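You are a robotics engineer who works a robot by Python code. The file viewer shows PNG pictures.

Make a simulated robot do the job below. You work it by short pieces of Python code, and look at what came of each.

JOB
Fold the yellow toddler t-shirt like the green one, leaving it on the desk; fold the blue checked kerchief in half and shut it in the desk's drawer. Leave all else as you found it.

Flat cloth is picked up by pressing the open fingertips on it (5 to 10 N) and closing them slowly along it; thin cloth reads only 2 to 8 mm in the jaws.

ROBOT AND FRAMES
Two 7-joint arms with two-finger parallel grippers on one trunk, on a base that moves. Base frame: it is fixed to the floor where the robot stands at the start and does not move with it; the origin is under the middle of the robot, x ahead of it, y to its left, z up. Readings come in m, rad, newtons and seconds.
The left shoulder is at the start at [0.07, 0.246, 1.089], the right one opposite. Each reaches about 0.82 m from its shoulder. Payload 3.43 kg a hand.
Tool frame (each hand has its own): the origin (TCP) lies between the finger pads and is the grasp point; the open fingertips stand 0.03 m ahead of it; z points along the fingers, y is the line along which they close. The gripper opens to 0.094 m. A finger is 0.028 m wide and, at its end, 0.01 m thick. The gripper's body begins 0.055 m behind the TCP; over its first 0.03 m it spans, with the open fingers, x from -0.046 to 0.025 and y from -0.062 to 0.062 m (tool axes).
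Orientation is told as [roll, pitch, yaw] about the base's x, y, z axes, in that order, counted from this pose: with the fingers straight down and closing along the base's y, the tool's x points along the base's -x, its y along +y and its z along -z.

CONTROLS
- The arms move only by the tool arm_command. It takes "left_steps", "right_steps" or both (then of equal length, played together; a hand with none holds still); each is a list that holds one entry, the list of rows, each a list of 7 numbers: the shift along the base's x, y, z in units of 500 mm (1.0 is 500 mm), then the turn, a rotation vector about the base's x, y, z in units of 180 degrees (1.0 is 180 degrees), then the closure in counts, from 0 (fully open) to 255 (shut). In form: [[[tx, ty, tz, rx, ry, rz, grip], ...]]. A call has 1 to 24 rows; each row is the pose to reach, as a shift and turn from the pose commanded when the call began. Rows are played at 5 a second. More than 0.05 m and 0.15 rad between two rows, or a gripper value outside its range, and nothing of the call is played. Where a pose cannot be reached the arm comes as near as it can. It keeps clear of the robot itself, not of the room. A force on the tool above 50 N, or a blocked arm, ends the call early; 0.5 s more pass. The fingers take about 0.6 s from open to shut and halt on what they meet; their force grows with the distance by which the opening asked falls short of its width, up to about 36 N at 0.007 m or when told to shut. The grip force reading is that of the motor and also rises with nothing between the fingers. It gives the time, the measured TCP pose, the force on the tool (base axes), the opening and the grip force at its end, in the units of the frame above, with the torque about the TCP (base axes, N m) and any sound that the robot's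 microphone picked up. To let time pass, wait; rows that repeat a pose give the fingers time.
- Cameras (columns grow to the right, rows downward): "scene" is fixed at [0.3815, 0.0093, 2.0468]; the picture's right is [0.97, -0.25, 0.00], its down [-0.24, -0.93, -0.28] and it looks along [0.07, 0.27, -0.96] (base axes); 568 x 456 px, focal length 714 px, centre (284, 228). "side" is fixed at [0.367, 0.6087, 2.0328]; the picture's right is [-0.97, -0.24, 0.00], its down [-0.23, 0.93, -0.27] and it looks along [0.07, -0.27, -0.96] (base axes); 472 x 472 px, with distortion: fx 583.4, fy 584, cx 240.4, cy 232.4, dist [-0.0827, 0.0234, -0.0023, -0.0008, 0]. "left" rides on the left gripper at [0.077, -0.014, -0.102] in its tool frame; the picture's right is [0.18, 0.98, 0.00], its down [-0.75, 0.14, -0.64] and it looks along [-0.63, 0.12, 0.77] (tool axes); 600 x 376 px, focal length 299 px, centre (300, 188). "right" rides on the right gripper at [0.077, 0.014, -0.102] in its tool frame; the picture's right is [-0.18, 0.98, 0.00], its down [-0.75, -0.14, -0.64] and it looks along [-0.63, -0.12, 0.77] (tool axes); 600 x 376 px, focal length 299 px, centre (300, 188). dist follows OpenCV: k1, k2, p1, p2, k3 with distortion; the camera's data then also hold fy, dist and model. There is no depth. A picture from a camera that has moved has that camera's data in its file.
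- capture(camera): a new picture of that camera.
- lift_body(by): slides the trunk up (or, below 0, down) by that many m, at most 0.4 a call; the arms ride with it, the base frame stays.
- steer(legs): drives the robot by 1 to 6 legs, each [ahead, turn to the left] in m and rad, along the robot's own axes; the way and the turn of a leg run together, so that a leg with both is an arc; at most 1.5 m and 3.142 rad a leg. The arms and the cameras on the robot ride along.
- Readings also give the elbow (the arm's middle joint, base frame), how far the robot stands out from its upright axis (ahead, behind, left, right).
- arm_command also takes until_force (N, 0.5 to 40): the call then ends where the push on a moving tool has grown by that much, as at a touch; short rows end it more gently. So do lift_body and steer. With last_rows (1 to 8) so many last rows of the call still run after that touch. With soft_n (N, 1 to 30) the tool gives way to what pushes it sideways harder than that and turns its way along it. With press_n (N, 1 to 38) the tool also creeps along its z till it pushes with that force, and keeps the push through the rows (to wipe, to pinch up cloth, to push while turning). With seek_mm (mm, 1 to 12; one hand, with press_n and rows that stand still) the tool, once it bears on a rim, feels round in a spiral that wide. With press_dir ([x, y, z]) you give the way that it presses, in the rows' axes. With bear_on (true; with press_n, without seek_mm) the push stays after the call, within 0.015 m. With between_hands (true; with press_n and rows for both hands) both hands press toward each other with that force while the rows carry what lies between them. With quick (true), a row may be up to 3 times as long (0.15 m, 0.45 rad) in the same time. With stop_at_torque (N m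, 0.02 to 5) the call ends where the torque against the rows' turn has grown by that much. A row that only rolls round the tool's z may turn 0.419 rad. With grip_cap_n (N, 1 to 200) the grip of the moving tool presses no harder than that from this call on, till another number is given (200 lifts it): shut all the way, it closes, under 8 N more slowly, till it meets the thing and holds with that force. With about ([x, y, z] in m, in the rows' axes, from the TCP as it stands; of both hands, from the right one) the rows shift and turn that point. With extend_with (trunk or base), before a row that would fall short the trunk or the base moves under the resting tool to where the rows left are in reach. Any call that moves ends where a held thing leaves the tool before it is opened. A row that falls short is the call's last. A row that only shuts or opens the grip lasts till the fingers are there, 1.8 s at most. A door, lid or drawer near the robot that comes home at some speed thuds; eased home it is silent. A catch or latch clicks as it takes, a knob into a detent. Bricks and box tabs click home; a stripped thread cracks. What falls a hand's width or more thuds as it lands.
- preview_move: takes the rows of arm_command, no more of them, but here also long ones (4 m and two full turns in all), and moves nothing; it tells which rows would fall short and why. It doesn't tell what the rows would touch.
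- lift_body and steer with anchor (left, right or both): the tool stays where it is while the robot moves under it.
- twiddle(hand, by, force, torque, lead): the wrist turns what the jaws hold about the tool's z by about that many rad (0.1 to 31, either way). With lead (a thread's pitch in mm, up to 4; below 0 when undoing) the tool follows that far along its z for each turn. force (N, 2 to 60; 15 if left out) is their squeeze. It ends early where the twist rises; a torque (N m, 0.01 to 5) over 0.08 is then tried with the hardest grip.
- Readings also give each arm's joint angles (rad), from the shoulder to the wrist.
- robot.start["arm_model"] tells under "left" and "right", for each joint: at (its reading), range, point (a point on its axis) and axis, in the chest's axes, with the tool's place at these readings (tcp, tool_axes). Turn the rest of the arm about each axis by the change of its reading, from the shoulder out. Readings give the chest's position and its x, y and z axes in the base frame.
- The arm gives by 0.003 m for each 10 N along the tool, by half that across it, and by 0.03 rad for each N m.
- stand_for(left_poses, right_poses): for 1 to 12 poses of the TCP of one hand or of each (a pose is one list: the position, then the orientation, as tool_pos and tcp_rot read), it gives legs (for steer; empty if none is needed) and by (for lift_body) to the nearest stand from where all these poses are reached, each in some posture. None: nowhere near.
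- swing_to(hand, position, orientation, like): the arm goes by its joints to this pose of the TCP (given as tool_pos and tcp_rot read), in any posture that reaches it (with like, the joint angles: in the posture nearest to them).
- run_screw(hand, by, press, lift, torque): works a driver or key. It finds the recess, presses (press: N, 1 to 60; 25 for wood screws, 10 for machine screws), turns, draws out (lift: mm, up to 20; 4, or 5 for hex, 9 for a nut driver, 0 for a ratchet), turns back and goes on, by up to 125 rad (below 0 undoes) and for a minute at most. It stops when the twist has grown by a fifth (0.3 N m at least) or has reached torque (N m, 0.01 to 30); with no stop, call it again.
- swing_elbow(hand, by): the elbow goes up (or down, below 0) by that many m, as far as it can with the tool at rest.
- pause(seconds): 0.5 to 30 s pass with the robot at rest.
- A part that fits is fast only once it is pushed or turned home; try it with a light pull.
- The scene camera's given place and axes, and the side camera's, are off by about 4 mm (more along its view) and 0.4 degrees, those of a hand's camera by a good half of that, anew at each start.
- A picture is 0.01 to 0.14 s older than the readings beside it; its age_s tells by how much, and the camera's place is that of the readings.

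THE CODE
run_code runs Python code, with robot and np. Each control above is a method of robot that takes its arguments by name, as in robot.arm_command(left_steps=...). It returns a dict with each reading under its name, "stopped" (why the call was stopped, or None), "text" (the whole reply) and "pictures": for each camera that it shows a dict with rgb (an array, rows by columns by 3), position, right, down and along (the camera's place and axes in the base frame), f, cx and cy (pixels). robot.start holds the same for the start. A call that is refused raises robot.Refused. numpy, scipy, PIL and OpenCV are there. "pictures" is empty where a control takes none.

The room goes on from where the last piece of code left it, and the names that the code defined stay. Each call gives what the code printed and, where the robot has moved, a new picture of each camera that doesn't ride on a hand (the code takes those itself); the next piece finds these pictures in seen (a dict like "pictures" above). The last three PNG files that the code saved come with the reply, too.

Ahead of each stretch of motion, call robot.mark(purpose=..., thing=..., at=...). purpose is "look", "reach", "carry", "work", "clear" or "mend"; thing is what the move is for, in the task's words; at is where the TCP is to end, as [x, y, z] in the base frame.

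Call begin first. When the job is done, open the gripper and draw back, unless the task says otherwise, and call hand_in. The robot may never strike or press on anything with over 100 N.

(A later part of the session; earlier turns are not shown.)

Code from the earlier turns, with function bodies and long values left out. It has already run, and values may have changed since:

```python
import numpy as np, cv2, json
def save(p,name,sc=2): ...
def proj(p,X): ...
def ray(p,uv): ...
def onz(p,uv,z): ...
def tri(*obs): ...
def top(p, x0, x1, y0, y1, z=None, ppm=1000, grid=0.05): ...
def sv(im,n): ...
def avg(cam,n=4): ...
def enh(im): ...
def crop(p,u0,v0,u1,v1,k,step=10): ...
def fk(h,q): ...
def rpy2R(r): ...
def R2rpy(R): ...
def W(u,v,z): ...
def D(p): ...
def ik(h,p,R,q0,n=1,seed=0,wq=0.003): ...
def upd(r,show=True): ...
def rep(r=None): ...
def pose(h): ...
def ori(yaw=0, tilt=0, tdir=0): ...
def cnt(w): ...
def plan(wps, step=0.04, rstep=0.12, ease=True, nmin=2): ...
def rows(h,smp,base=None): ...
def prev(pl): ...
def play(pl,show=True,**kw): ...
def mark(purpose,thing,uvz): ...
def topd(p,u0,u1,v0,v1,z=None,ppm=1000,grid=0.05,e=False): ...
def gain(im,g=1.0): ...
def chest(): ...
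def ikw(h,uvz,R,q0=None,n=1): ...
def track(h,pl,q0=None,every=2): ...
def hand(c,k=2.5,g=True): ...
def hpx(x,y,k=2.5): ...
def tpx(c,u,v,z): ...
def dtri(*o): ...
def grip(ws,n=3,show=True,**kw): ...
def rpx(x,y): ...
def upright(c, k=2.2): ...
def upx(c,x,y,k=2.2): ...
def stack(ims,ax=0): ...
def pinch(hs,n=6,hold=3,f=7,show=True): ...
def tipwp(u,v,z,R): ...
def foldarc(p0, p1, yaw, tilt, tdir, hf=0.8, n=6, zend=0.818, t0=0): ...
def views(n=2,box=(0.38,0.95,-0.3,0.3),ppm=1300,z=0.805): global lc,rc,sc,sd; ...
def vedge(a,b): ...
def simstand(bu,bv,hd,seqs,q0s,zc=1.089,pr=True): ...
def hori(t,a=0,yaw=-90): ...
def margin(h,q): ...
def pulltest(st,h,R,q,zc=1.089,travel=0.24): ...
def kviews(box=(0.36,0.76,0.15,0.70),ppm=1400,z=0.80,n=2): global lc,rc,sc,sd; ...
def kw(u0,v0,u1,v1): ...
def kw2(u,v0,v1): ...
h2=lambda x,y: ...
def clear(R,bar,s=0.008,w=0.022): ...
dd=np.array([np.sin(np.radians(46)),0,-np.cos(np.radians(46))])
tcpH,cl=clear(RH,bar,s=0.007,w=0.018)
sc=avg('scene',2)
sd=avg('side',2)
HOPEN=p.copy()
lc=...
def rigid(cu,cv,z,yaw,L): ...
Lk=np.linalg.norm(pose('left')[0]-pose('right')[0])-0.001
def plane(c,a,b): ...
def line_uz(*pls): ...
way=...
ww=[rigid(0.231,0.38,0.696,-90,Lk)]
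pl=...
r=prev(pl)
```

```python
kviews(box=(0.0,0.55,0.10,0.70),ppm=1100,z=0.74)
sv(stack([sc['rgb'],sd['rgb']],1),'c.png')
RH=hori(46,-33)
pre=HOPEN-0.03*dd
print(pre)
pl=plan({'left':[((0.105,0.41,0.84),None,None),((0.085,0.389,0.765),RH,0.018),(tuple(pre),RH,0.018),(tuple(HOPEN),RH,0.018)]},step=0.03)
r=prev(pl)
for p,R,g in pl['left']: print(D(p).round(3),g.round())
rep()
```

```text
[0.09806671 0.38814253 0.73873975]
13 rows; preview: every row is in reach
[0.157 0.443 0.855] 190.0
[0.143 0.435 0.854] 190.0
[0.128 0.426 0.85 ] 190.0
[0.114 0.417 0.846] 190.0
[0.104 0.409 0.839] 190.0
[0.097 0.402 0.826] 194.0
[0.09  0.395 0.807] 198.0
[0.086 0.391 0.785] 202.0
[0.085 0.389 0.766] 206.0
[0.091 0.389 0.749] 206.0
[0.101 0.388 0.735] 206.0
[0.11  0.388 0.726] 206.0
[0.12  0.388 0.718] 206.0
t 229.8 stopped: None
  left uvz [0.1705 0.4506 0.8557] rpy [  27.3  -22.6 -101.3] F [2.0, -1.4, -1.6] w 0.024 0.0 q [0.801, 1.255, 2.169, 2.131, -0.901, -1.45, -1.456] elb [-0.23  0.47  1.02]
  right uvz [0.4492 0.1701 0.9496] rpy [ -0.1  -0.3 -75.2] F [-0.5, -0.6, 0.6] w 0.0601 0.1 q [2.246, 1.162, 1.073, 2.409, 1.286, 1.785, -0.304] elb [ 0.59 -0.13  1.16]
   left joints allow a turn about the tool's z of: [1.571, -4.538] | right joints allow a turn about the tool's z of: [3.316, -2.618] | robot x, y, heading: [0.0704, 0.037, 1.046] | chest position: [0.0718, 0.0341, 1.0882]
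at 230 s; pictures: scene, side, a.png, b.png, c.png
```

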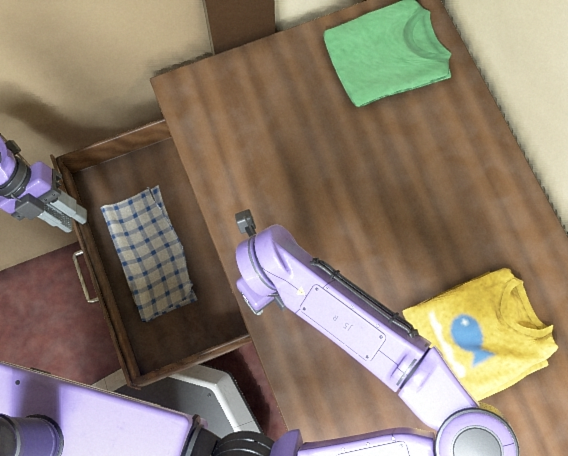

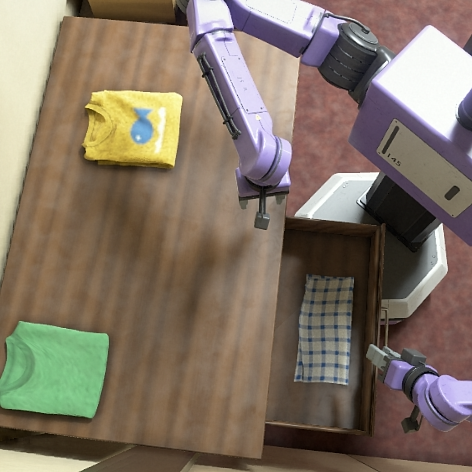

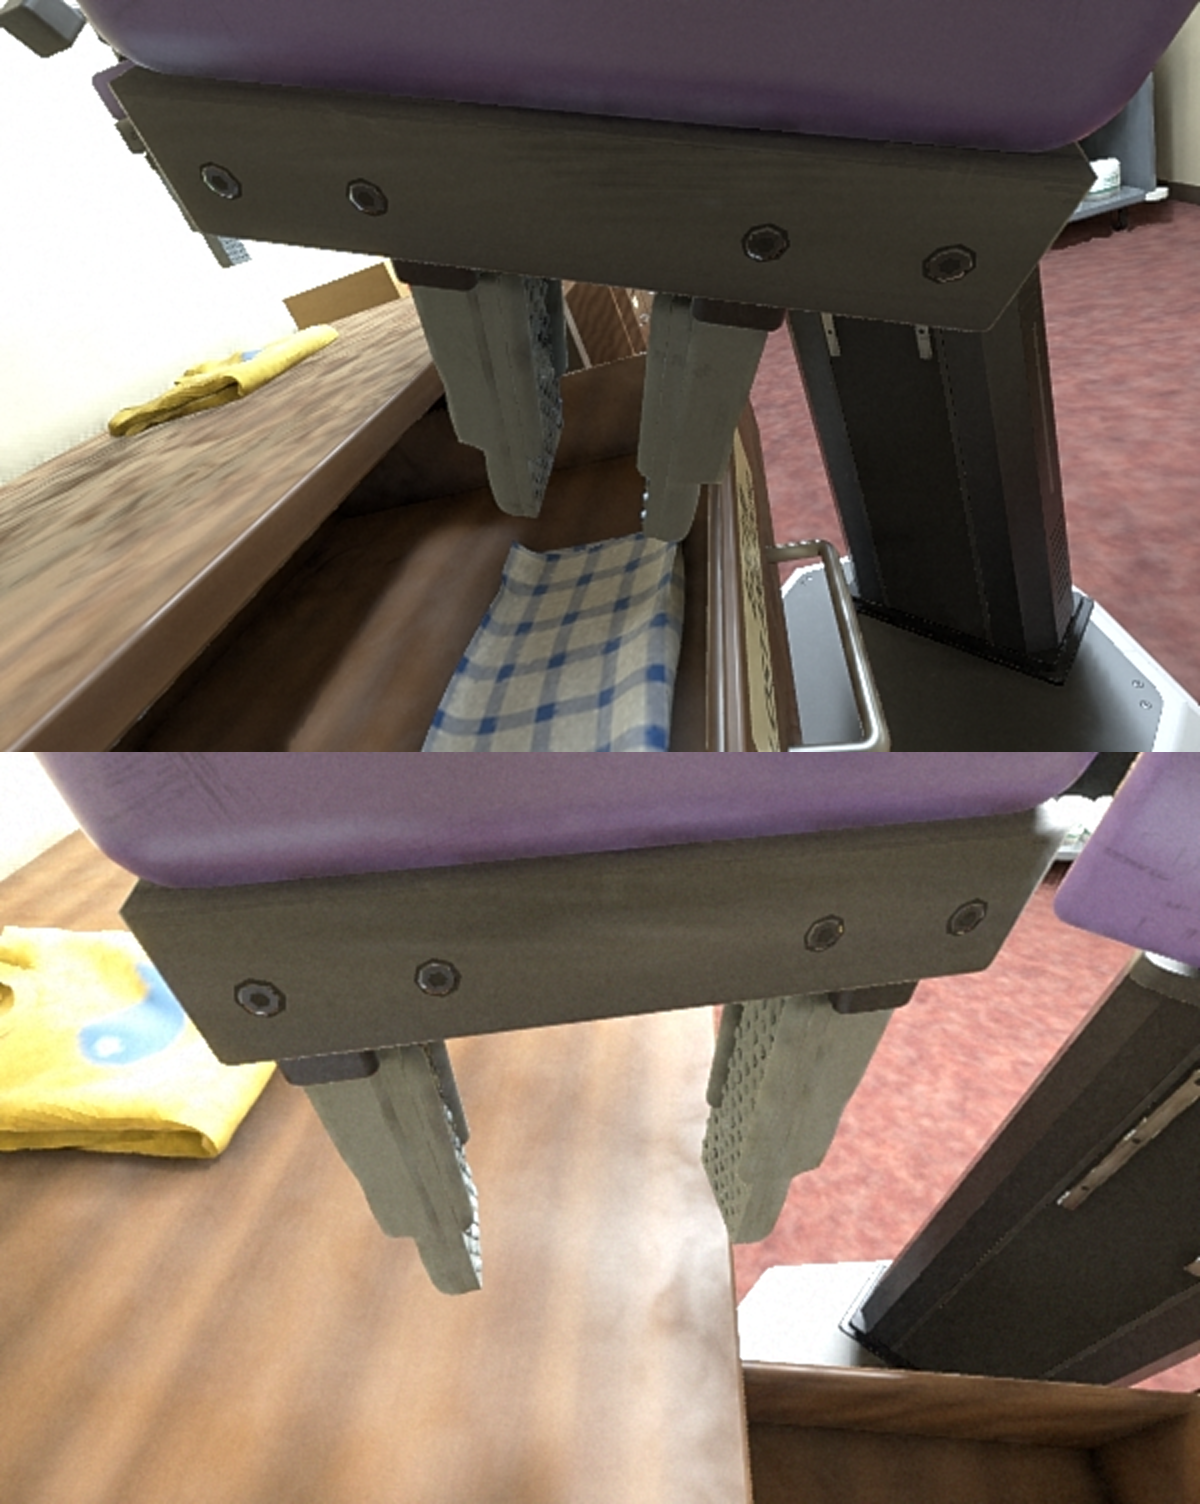

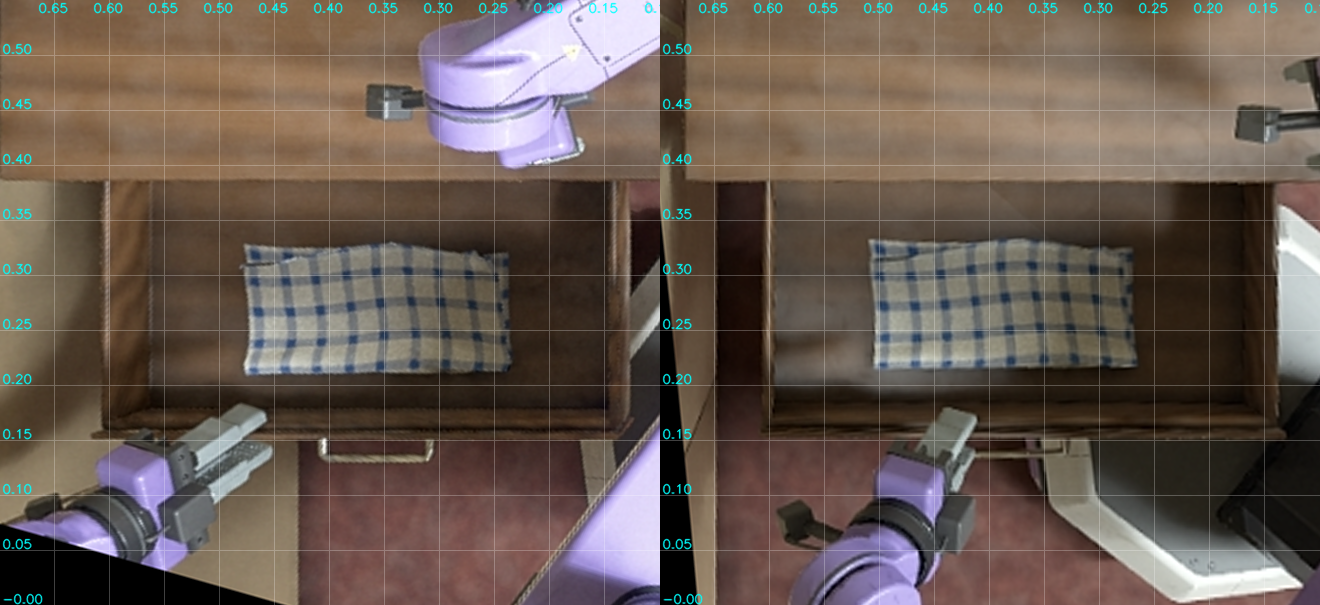

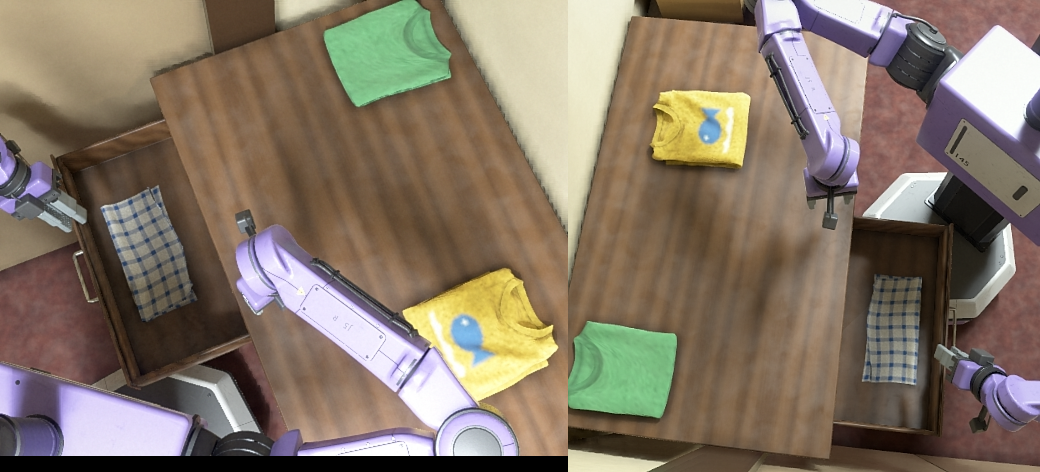

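```python
import cv2
ims=[]
for c,s in ((lc,3),(sc,4),(sd,4)):
    im=cv2.resize(c['rgb'].astype(np.uint8),None,fx=s,fy=s,interpolation=cv2.INTER_CUBIC)
    pts=[]
    for v in np.linspace(0.33,0.42,4):
        q=np.ravel(proj(c,W(0.134,v,0.705)))[:2]; pts.append(q)
        cv2.circle(im,tuple(int(x) for x in (q+0.5)*s),3,(255,0,0),-1)
    m=(np.mean(pts,0)*s).astype(int)
    x0=max(0,m[0]-220);y0=max(0,m[1]-220)
    ims.append(im[y0:y0+440,x0:x0+440])
sv(stack(ims,1),'a.png')
for p,R,g in pl['left']:
    w=0.094*(1-g/255)/2+0.012
    c=np.array([D(p+R@np.array([x,y,z])) for x in(-.014,.014) for y in(-w,w) for z in (0.03,0)])
    b=np.array([D(p+R@np.array([x,y,-0.055])) for x in(-.046,.025) for y in(-.062,.062)])
    print('tip umax %.3f zmin %.3f  body umax %.3f at z %.3f'%(c[:,0].max(),c[:,2].min(),b[:,0].max(),b[b[:,0].argmax(),2]))
```

```text
tip umax 0.193 zmin 0.815  body umax 0.197 at z 0.917
tip umax 0.179 zmin 0.813  body umax 0.183 at z 0.915
tip umax 0.164 zmin 0.810  body umax 0.168 at z 0.912
tip umax 0.150 zmin 0.805  body umax 0.154 at z 0.907
tip umax 0.140 zmin 0.799  body umax 0.143 at z 0.901
tip umax 0.133 zmin 0.786  body umax 0.133 at z 0.890
tip umax 0.128 zmin 0.767  body umax 0.119 at z 0.872
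tip umax 0.125 zmin 0.746  body umax 0.109 at z 0.852
tip umax 0.123 zmin 0.728  body umax 0.105 at z 0.833
tip umax 0.130 zmin 0.711  body umax 0.111 at z 0.816
tip umax 0.139 zmin 0.697  body umax 0.120 at z 0.802
tip umax 0.148 zmin 0.688  body umax 0.130 at z 0.793
tip umax 0.158 zmin 0.680  body umax 0.139 at z 0.785
at 230 s; pictures: a.png
```

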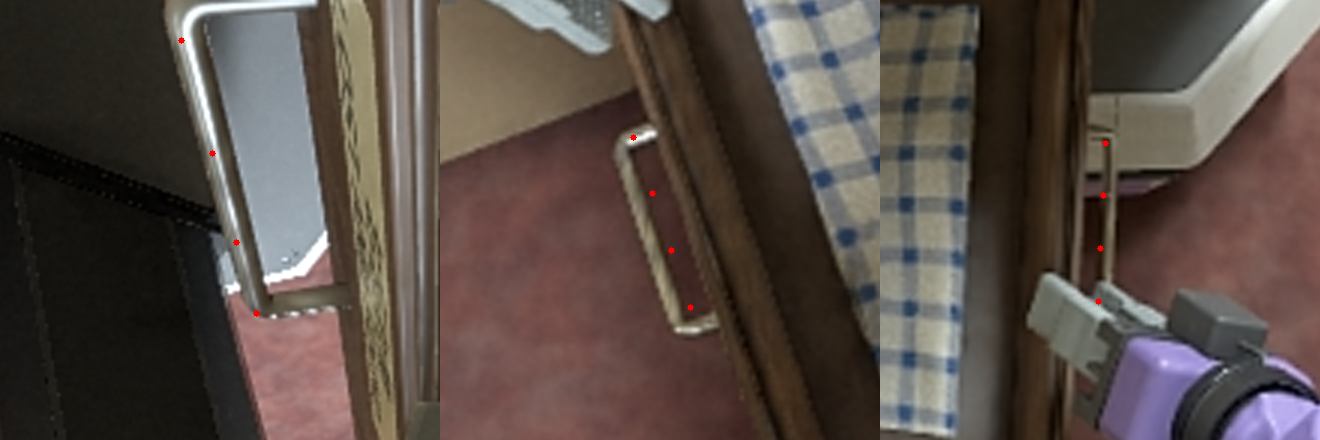

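```python
mark('reach',"desk's drawer",tuple(HOPEN))
r=play(pl)
f=np.linalg.norm(np.array(r['left_ft_force']))
if not r['stopped'] and f<6:
    grip({'left':0.0},n=3)
lc=avg('left',1); sv(hand(lc,2,False),'a.png')
```

```text
t 233.0 stopped: None
  left uvz [0.1197 0.3873 0.7181] rpy [  51.   -22.3 -115. ] F [1.7, -2.3, -3.3] w 0.018 0.1 q [0.588, 1.377, 1.775, 2.049, -0.686, -0.791, -2.611] elb [-0.27  0.44  1.02]
  right uvz [0.4495 0.17   0.9494] rpy [  0.   -0.4 -75.3] F [-0.5, -0.5, 0.7] w 0.0601 0.0 q [2.244, 1.161, 1.073, 2.407, 1.285, 1.785, -0.302] elb [ 0.59 -0.13  1.16]
   left joints allow a turn about the tool's z of: [0.349, -5.76] | robot x, y, heading: [0.0704, 0.037, 1.046] | chest position: [0.0719, 0.0336, 1.0882]
t 238.5 stopped: None
  left uvz [0.1199 0.3874 0.718 ] rpy [  51.   -22.3 -115. ] F [2.5, -2.3, -1.4] w 0.0079 7.2 q [0.588, 1.377, 1.775, 2.047, -0.684, -0.791, -2.615] elb [-0.27  0.44  1.02]
  right uvz [0.4496 0.1699 0.9494] rpy [  0.   -0.4 -75.3] F [-0.3, -0.4, 0.7] w 0.0601 0.0 q [2.244, 1.161, 1.073, 2.407, 1.285, 1.785, -0.302] elb [ 0.59 -0.13  1.16]
   left joints allow a turn about the tool's z of: [0.349, -5.76] | robot x, y, heading: [0.0704, 0.037, 1.046] | chest position: [0.072, 0.0336, 1.0882]
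at 239 s; pictures: scene, side, a.png
```

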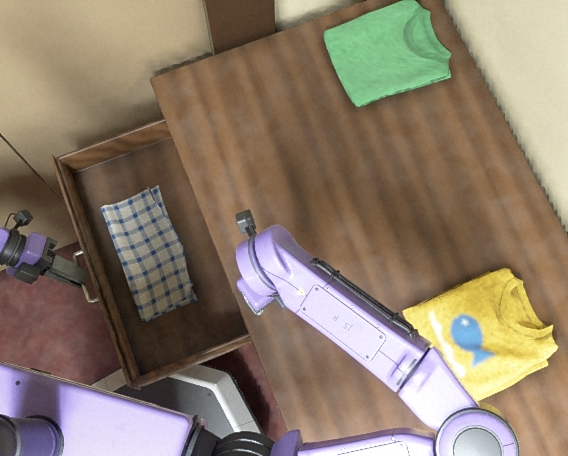

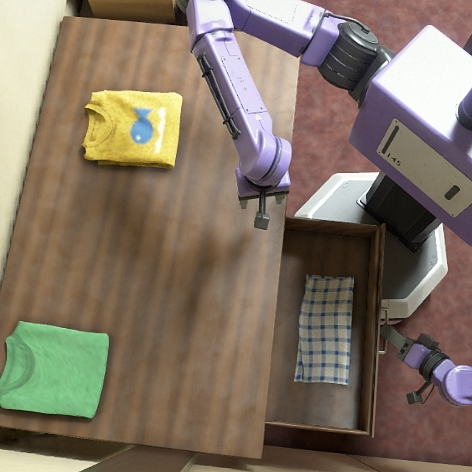

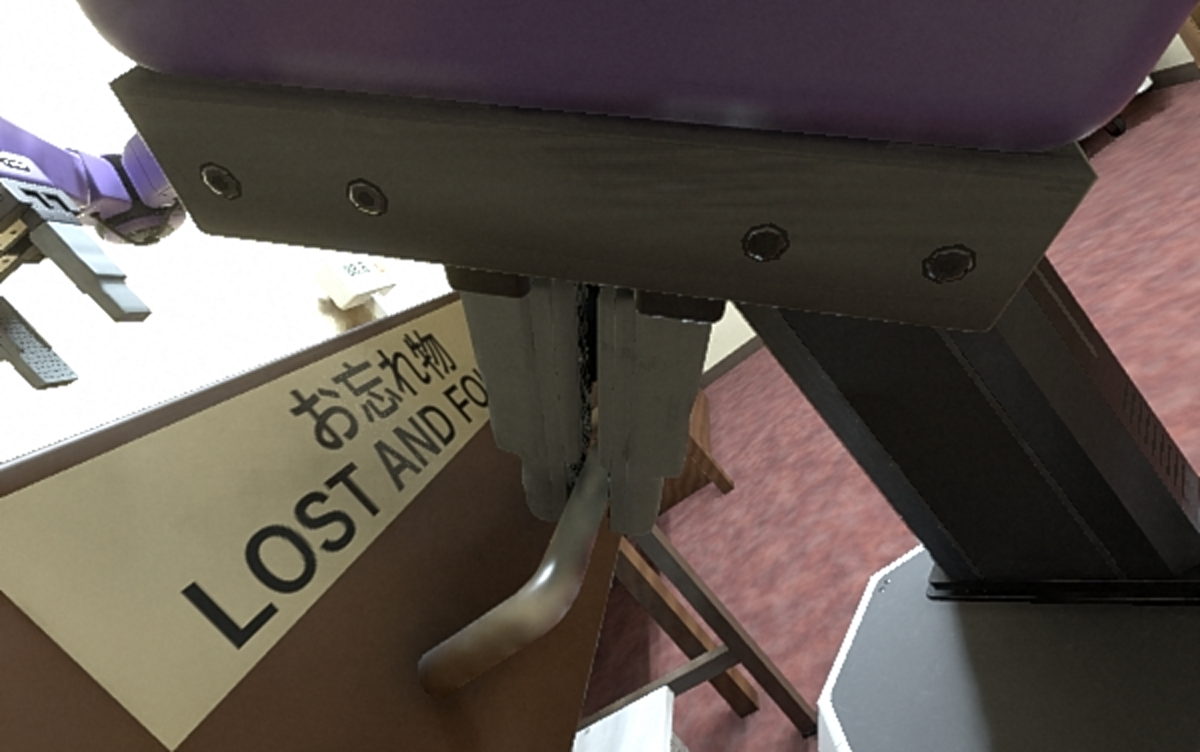

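```python
mark('work',"desk's drawer",(0.353,0.3873,0.718))
pl=plan({'left':[((0.332,0.3873,0.718),RH,None)]},step=0.018)
r=prev(pl)
if 'every row' in r['text']:
    r=play(pl,grip_cap_n=200)
    if not r['stopped'] and r['left_gripper_width']>0.005:
        pl=plan({'left':[((0.359,0.3873,0.718),RH,None)]},step=0.004,ease=False)
        r=play(pl,until_force=12)
lc=avg('left',1); sv(hand(lc,2,False),'a.png')
```

```text
14 rows; preview: every row is in reach
t 241.8 stopped: None
  left uvz [0.3279 0.3873 0.7153] rpy [  50.5  -22.6 -115. ] F [-5.7, -4.4, -3.2] w 0.0079 7.7 q [0.848, 0.73, 1.731, 1.637, -0.984, -0.833, -2.119] elb [-0.1   0.48  0.94]
  right uvz [0.4493 0.1701 0.9495] rpy [  0.   -0.4 -75.3] F [0.0, 0.3, 0.6] w 0.0601 0.0 q [2.244, 1.161, 1.072, 2.407, 1.285, 1.784, -0.302] elb [ 0.59 -0.13  1.16]
   left joints allow a turn about the tool's z of: [1.047, -6.283] | robot x, y, heading: [0.0704, 0.037, 1.046] | chest position: [0.0715, 0.0338, 1.0888]
t 244.4 stopped: stopped in row 8 (left hand): the force on the tool changed by as much as was asked; the commanded pose now lies on the row's line, as far along as the tool got
  left uvz [0.3549 0.3871 0.7152] rpy [  50.4  -22.5 -114.8] F [-1.6, -2.5, -1.4] w 0.0076 36.3 q [0.862, 0.642, 1.742, 1.553, -1.0, -0.85, -2.093] elb [-0.08  0.47  0.93]
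  right uvz [0.4492 0.1698 0.9495] rpy [  0.   -0.4 -75.3] F [0.0, -0.1, 0.6] w 0.0601 0.0 q [2.243, 1.161, 1.072, 2.407, 1.285, 1.782, -0.302] elb [ 0.59 -0.13  1.16]
   left joints allow a turn about the tool's z of: [1.047, -6.283] | robot x, y, heading: [0.0704, 0.0371, 1.046] | chest position: [0.0714, 0.0337, 1.0889] | heard: thud | stopped in row 8 (left hand): the force on the tool changed by as much as was asked; the commanded pose now lies on the row's line, as far along as the tool got
at 244 s; pictures: scene, side, a.png
```

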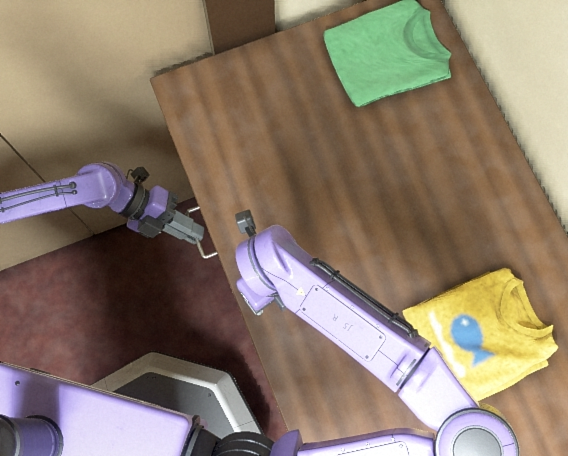

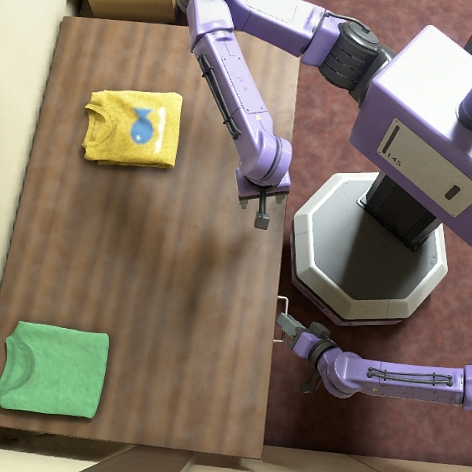

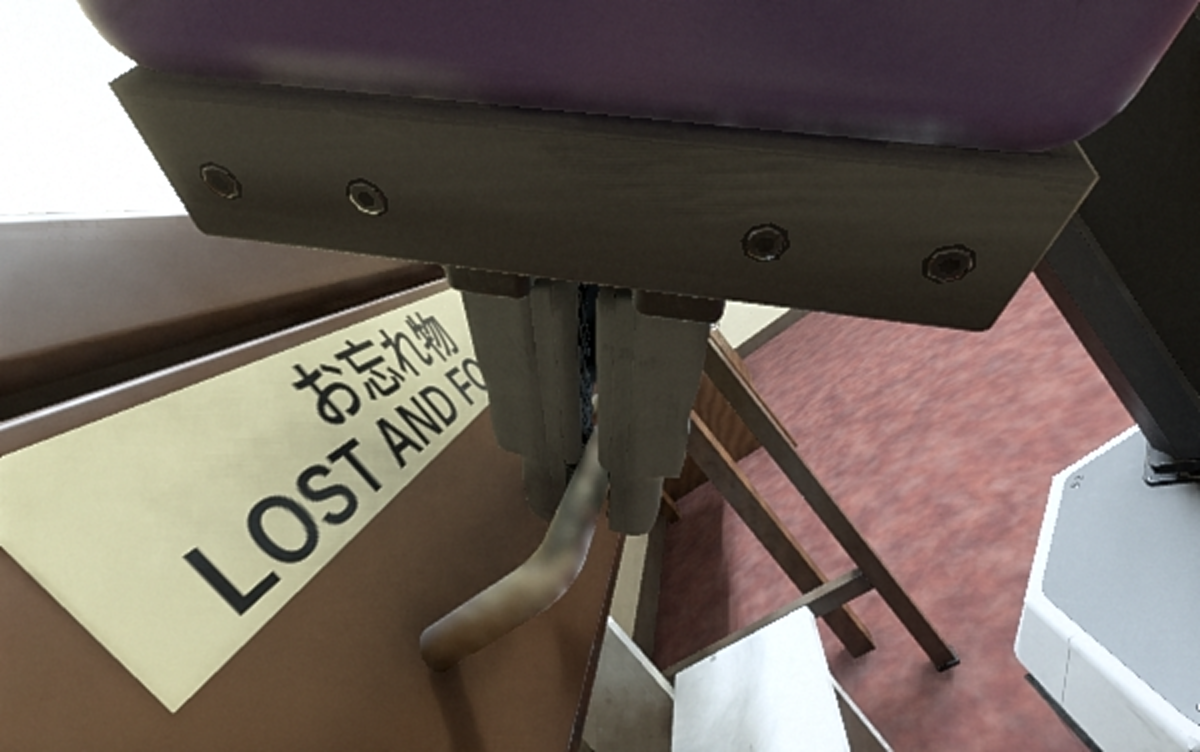

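```python
sc=avg('scene',3);sd=avg('side',3)
s0=robot.start['pictures']
print(list(s0))
box=(0.30,0.46,0.27,0.48)
sv(stack([stack([topd(c,*box,z=0.705,ppm=3000) for c in (s0['scene'],sc)],1),stack([topd(c,*box,z=0.705,ppm=3000) for c in (s0['side'],sd)],1)]),'a.png')
sv(stack([stack([s0['scene']['rgb'],sc['rgb']],1),stack([s0['side']['rgb'],sd['rgb']],1)]),'b.png')
```

```text
['scene', 'right', 'left', 'side']
at 244 s; pictures: a.png, b.png
```

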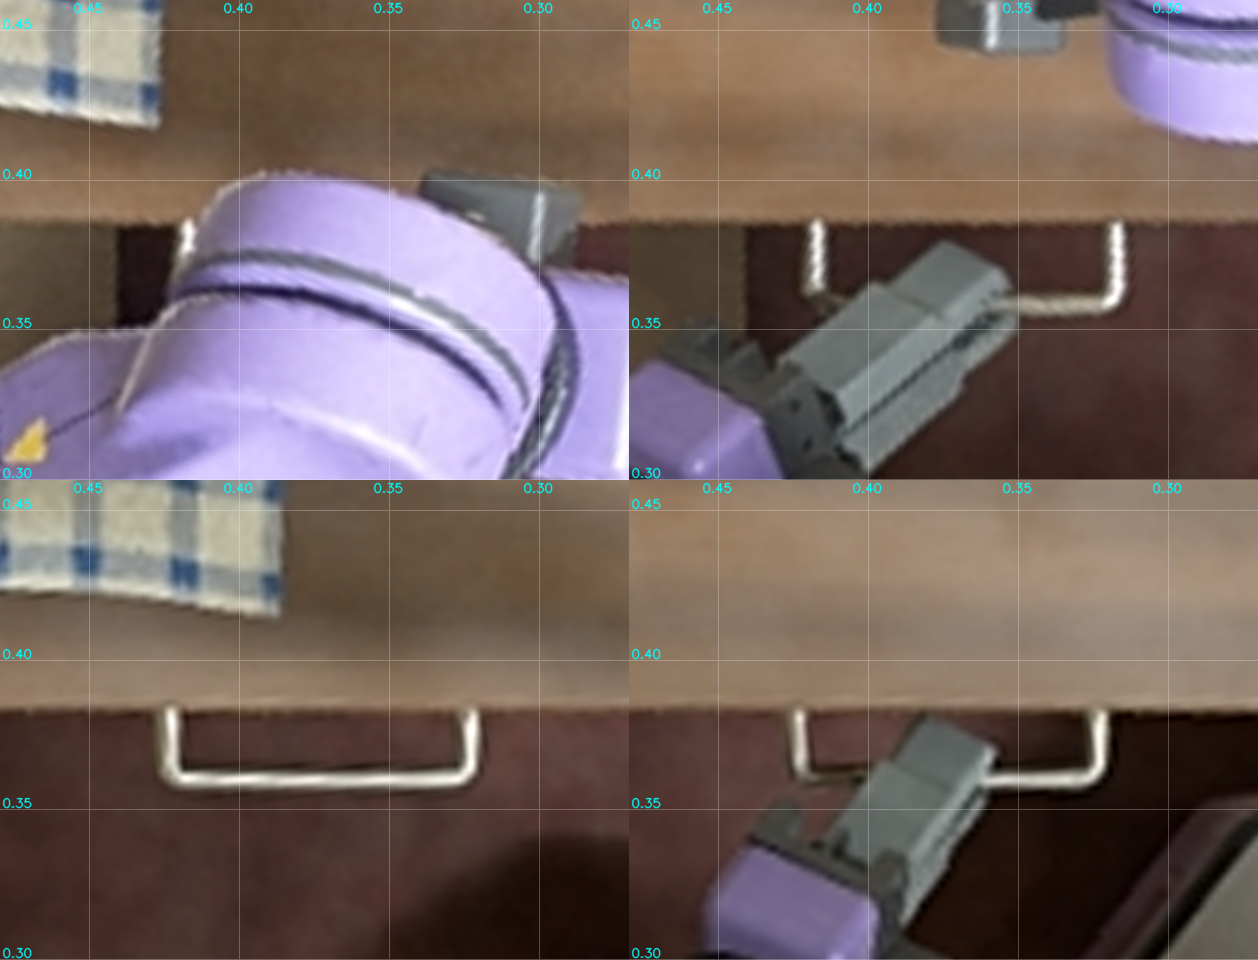

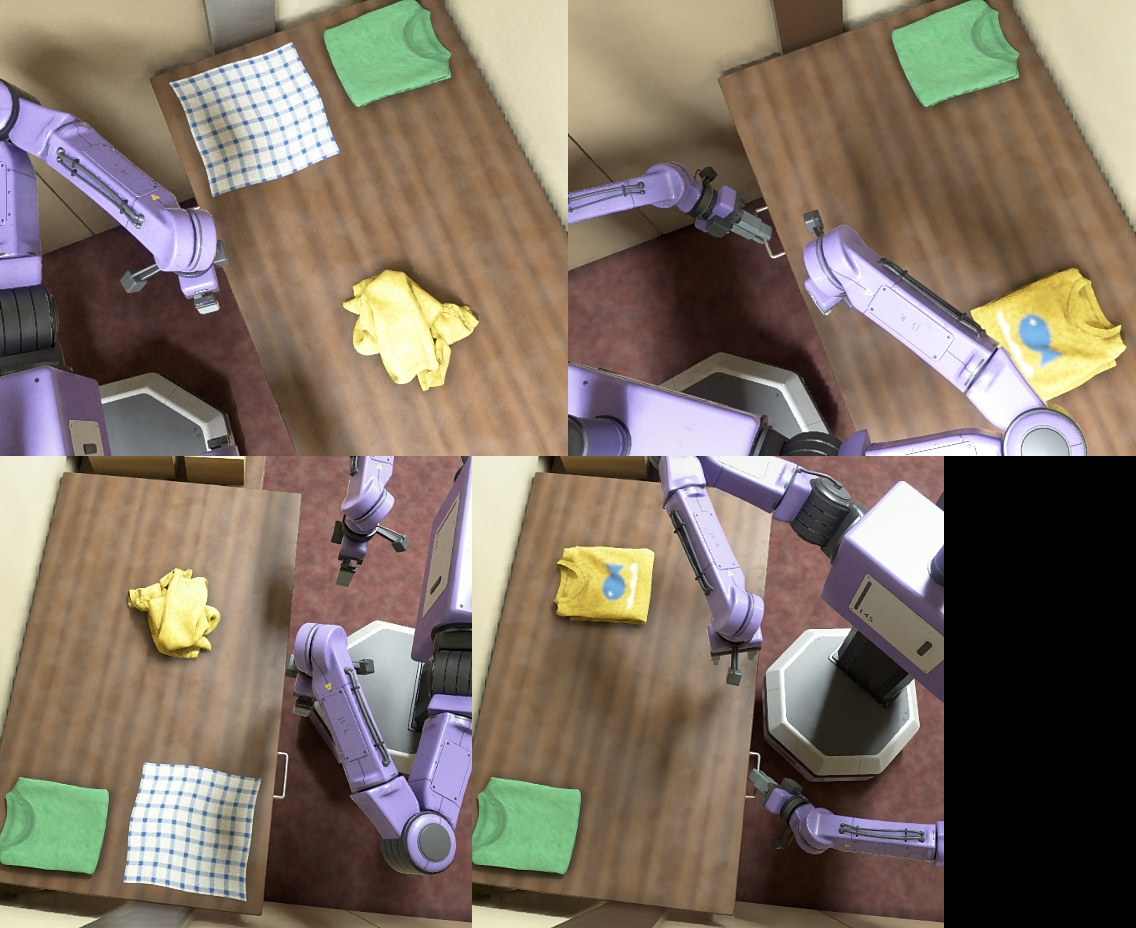

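```python
p=D(pose('left')[0])
end=(0.24,0.39,0.85)
mark('clear',"desk's drawer",end)
r=grip({'left':0.018},n=2,show=True)
a=p-0.035*dd
pl=plan({'left':[(tuple(a),RH,0.018),(tuple(p-0.07*dd),RH,0.03),(end,RH,0.094)],
         'right':[(None,None,None),(None,None,None),(None,None,0.094)]},step=0.03)
r=prev(pl)
if 'every row' in r['text']:
    r=play(pl)
lc=avg('left',1); rc=avg('right',1); sc=avg('scene',3); sd=avg('side',3)
sv(stack([hand(lc,2,False),hand(rc,2,False)]),'a.png')
sv(stack([topd(c,*box,z=0.705,ppm=3000) for c in (s0['side'],sd)],1),'b.png')
sv(stack([topd(sd,0.58,0.95,-0.20,0.15,z=0.81,ppm=1600),topd(sd,0.63,1.0,0.35,0.70,z=0.81,ppm=1600)],1),'c.png')
```

```text
t 245.4 stopped: None
  left uvz [0.3562 0.3866 0.7145] rpy [  50.4  -22.5 -114.8] F [2.1, -2.1, -2.7] w 0.0177 0.0 q [0.864, 0.639, 1.74, 1.552, -1.0, -0.848, -2.093] elb [-0.08  0.47  0.93]
  right uvz [0.4497 0.17   0.9492] rpy [  0.   -0.4 -75.3] F [0.0, 0.0, 0.5] w 0.0601 0.2 q [2.244, 1.161, 1.072, 2.407, 1.285, 1.784, -0.302] elb [ 0.59 -0.13  1.16]
   left joints allow a turn about the tool's z of: [1.047, -6.283] | robot x, y, heading: [0.0704, 0.037, 1.046] | chest position: [0.072, 0.0337, 1.0887]
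7 rows; preview: every row is in reach
t 247.2 stopped: None
  left uvz [0.2397 0.39   0.8504] rpy [  50.8  -22.2 -115. ] F [2.2, -2.1, -3.1] w 0.094 0.1 q [0.977, 1.169, 1.817, 2.133, -0.873, -0.929, -1.918] elb [-0.21  0.48  1.02]
  right uvz [0.4497 0.1702 0.9496] rpy [ -0.1  -0.4 -75.3] F [0.1, 0.3, 0.4] w 0.094 0.1 q [2.244, 1.161, 1.072, 2.405, 1.286, 1.784, -0.304] elb [ 0.59 -0.13  1.16]
   left joints allow a turn about the tool's z of: [1.222, -6.283] | right joints allow a turn about the tool's z of: [3.316, -2.618] | robot x, y, heading: [0.0704, 0.037, 1.046] | chest position: [0.0718, 0.0335, 1.0888]
at 247 s; pictures: scene, side, a.png, b.png, c.png
```

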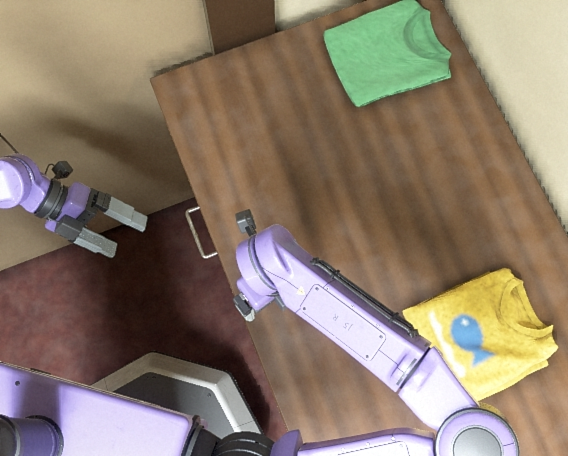

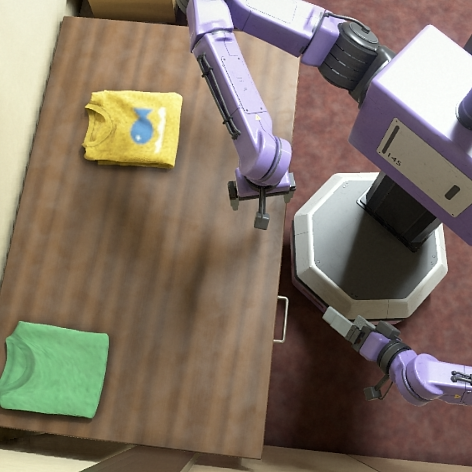

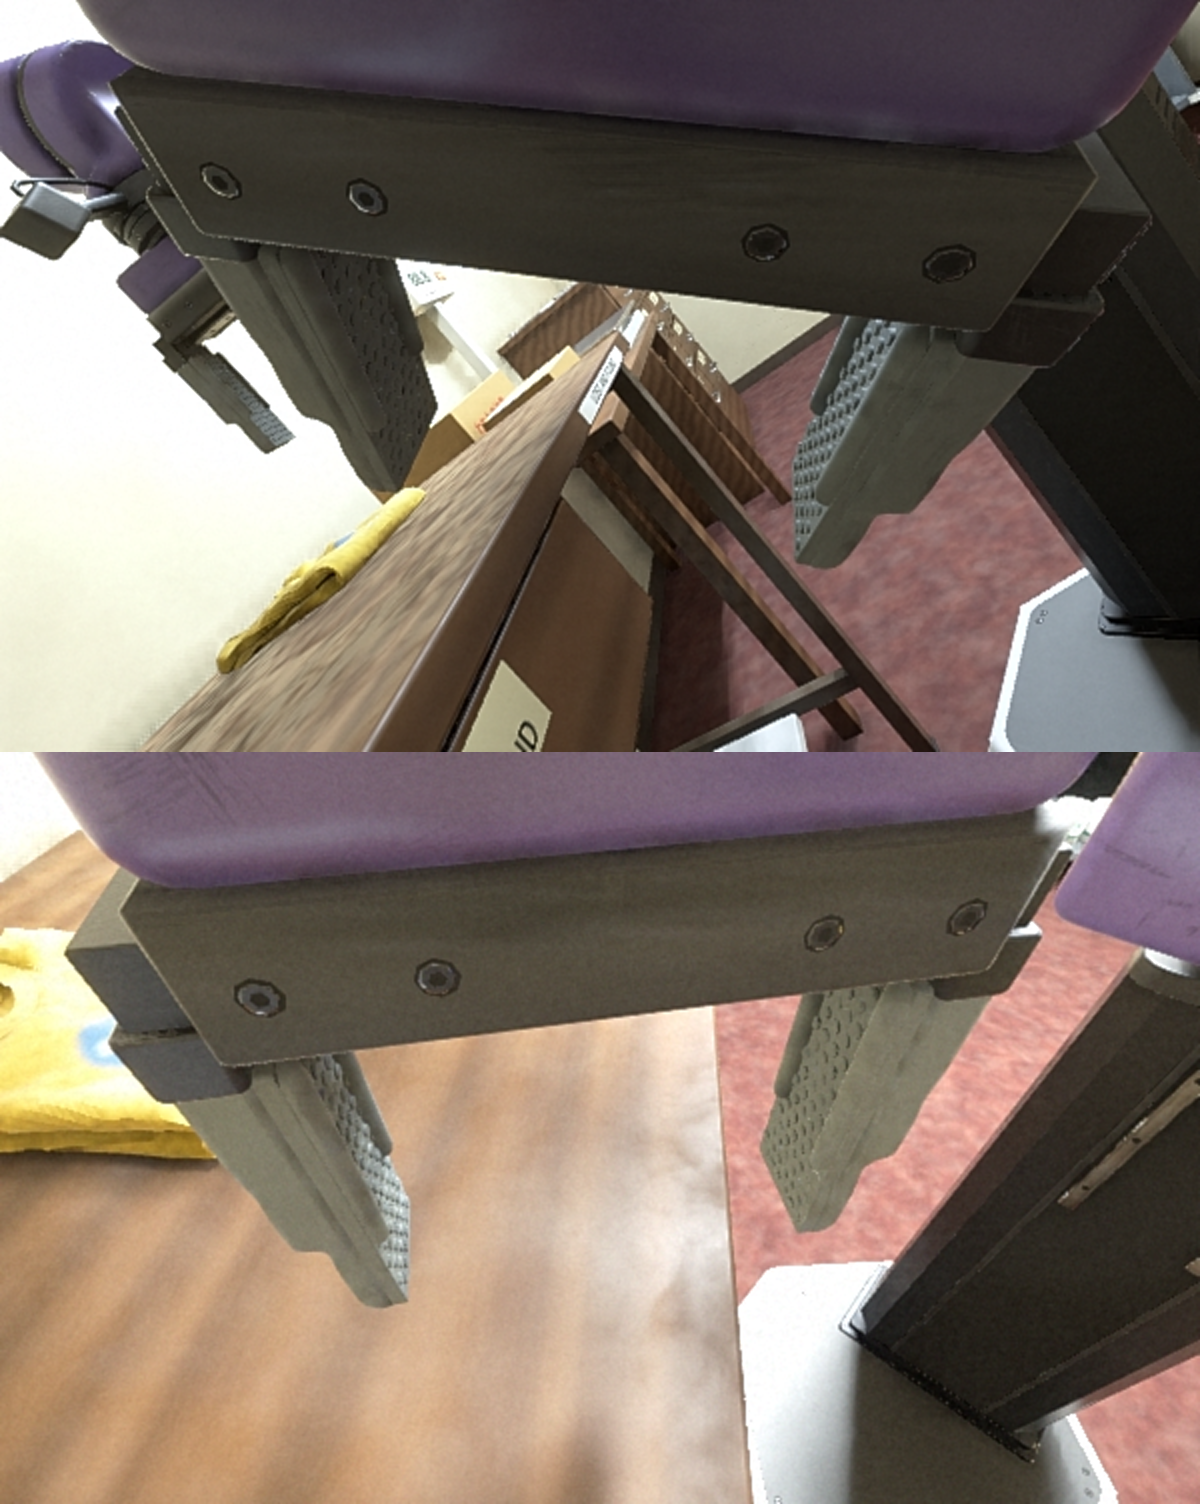

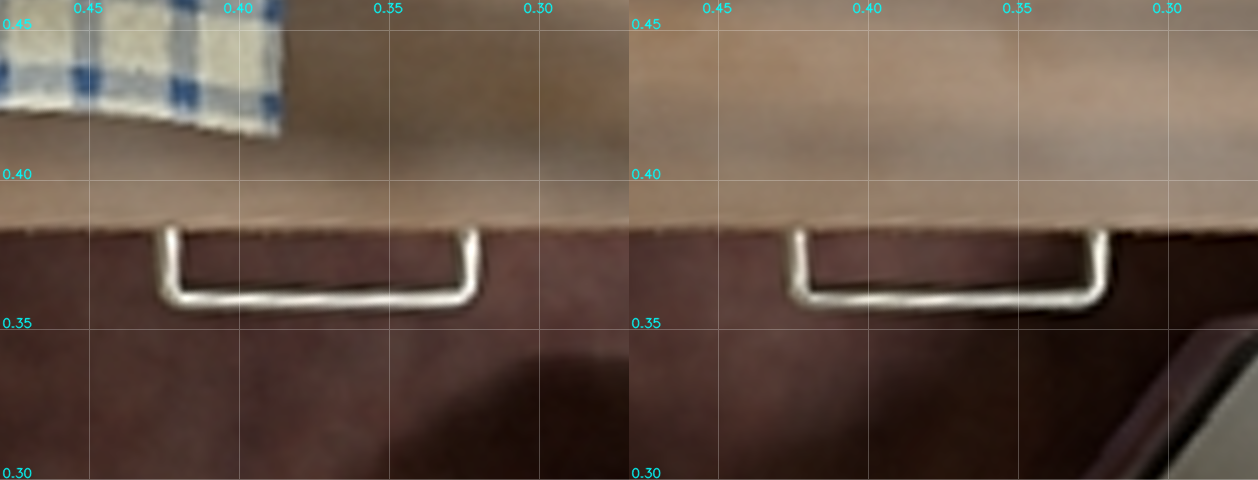

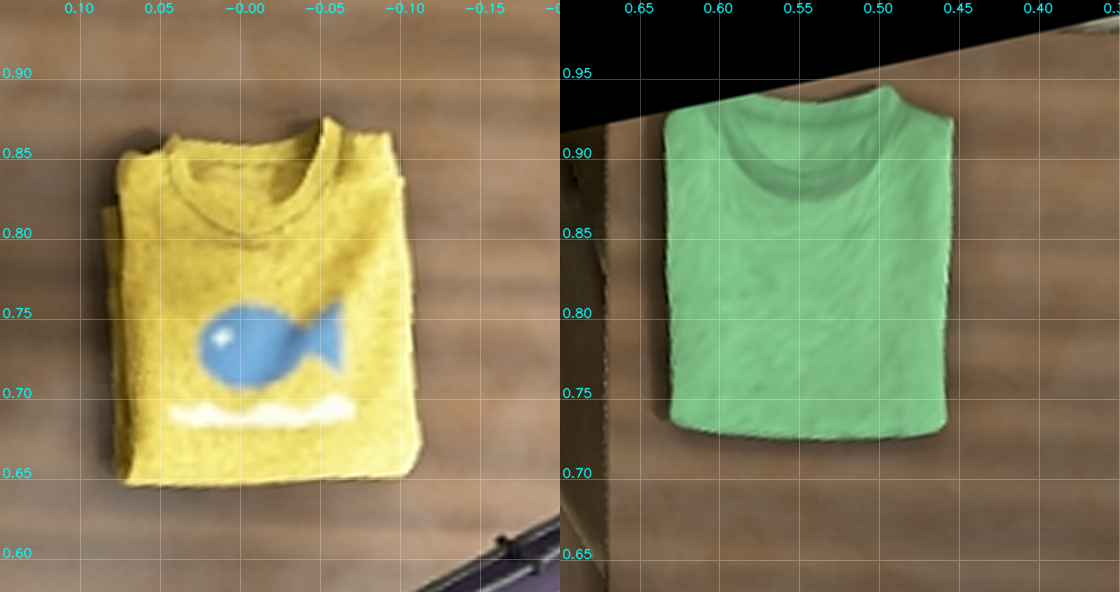

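Request:
hand_in()

```text
Handed in.
```

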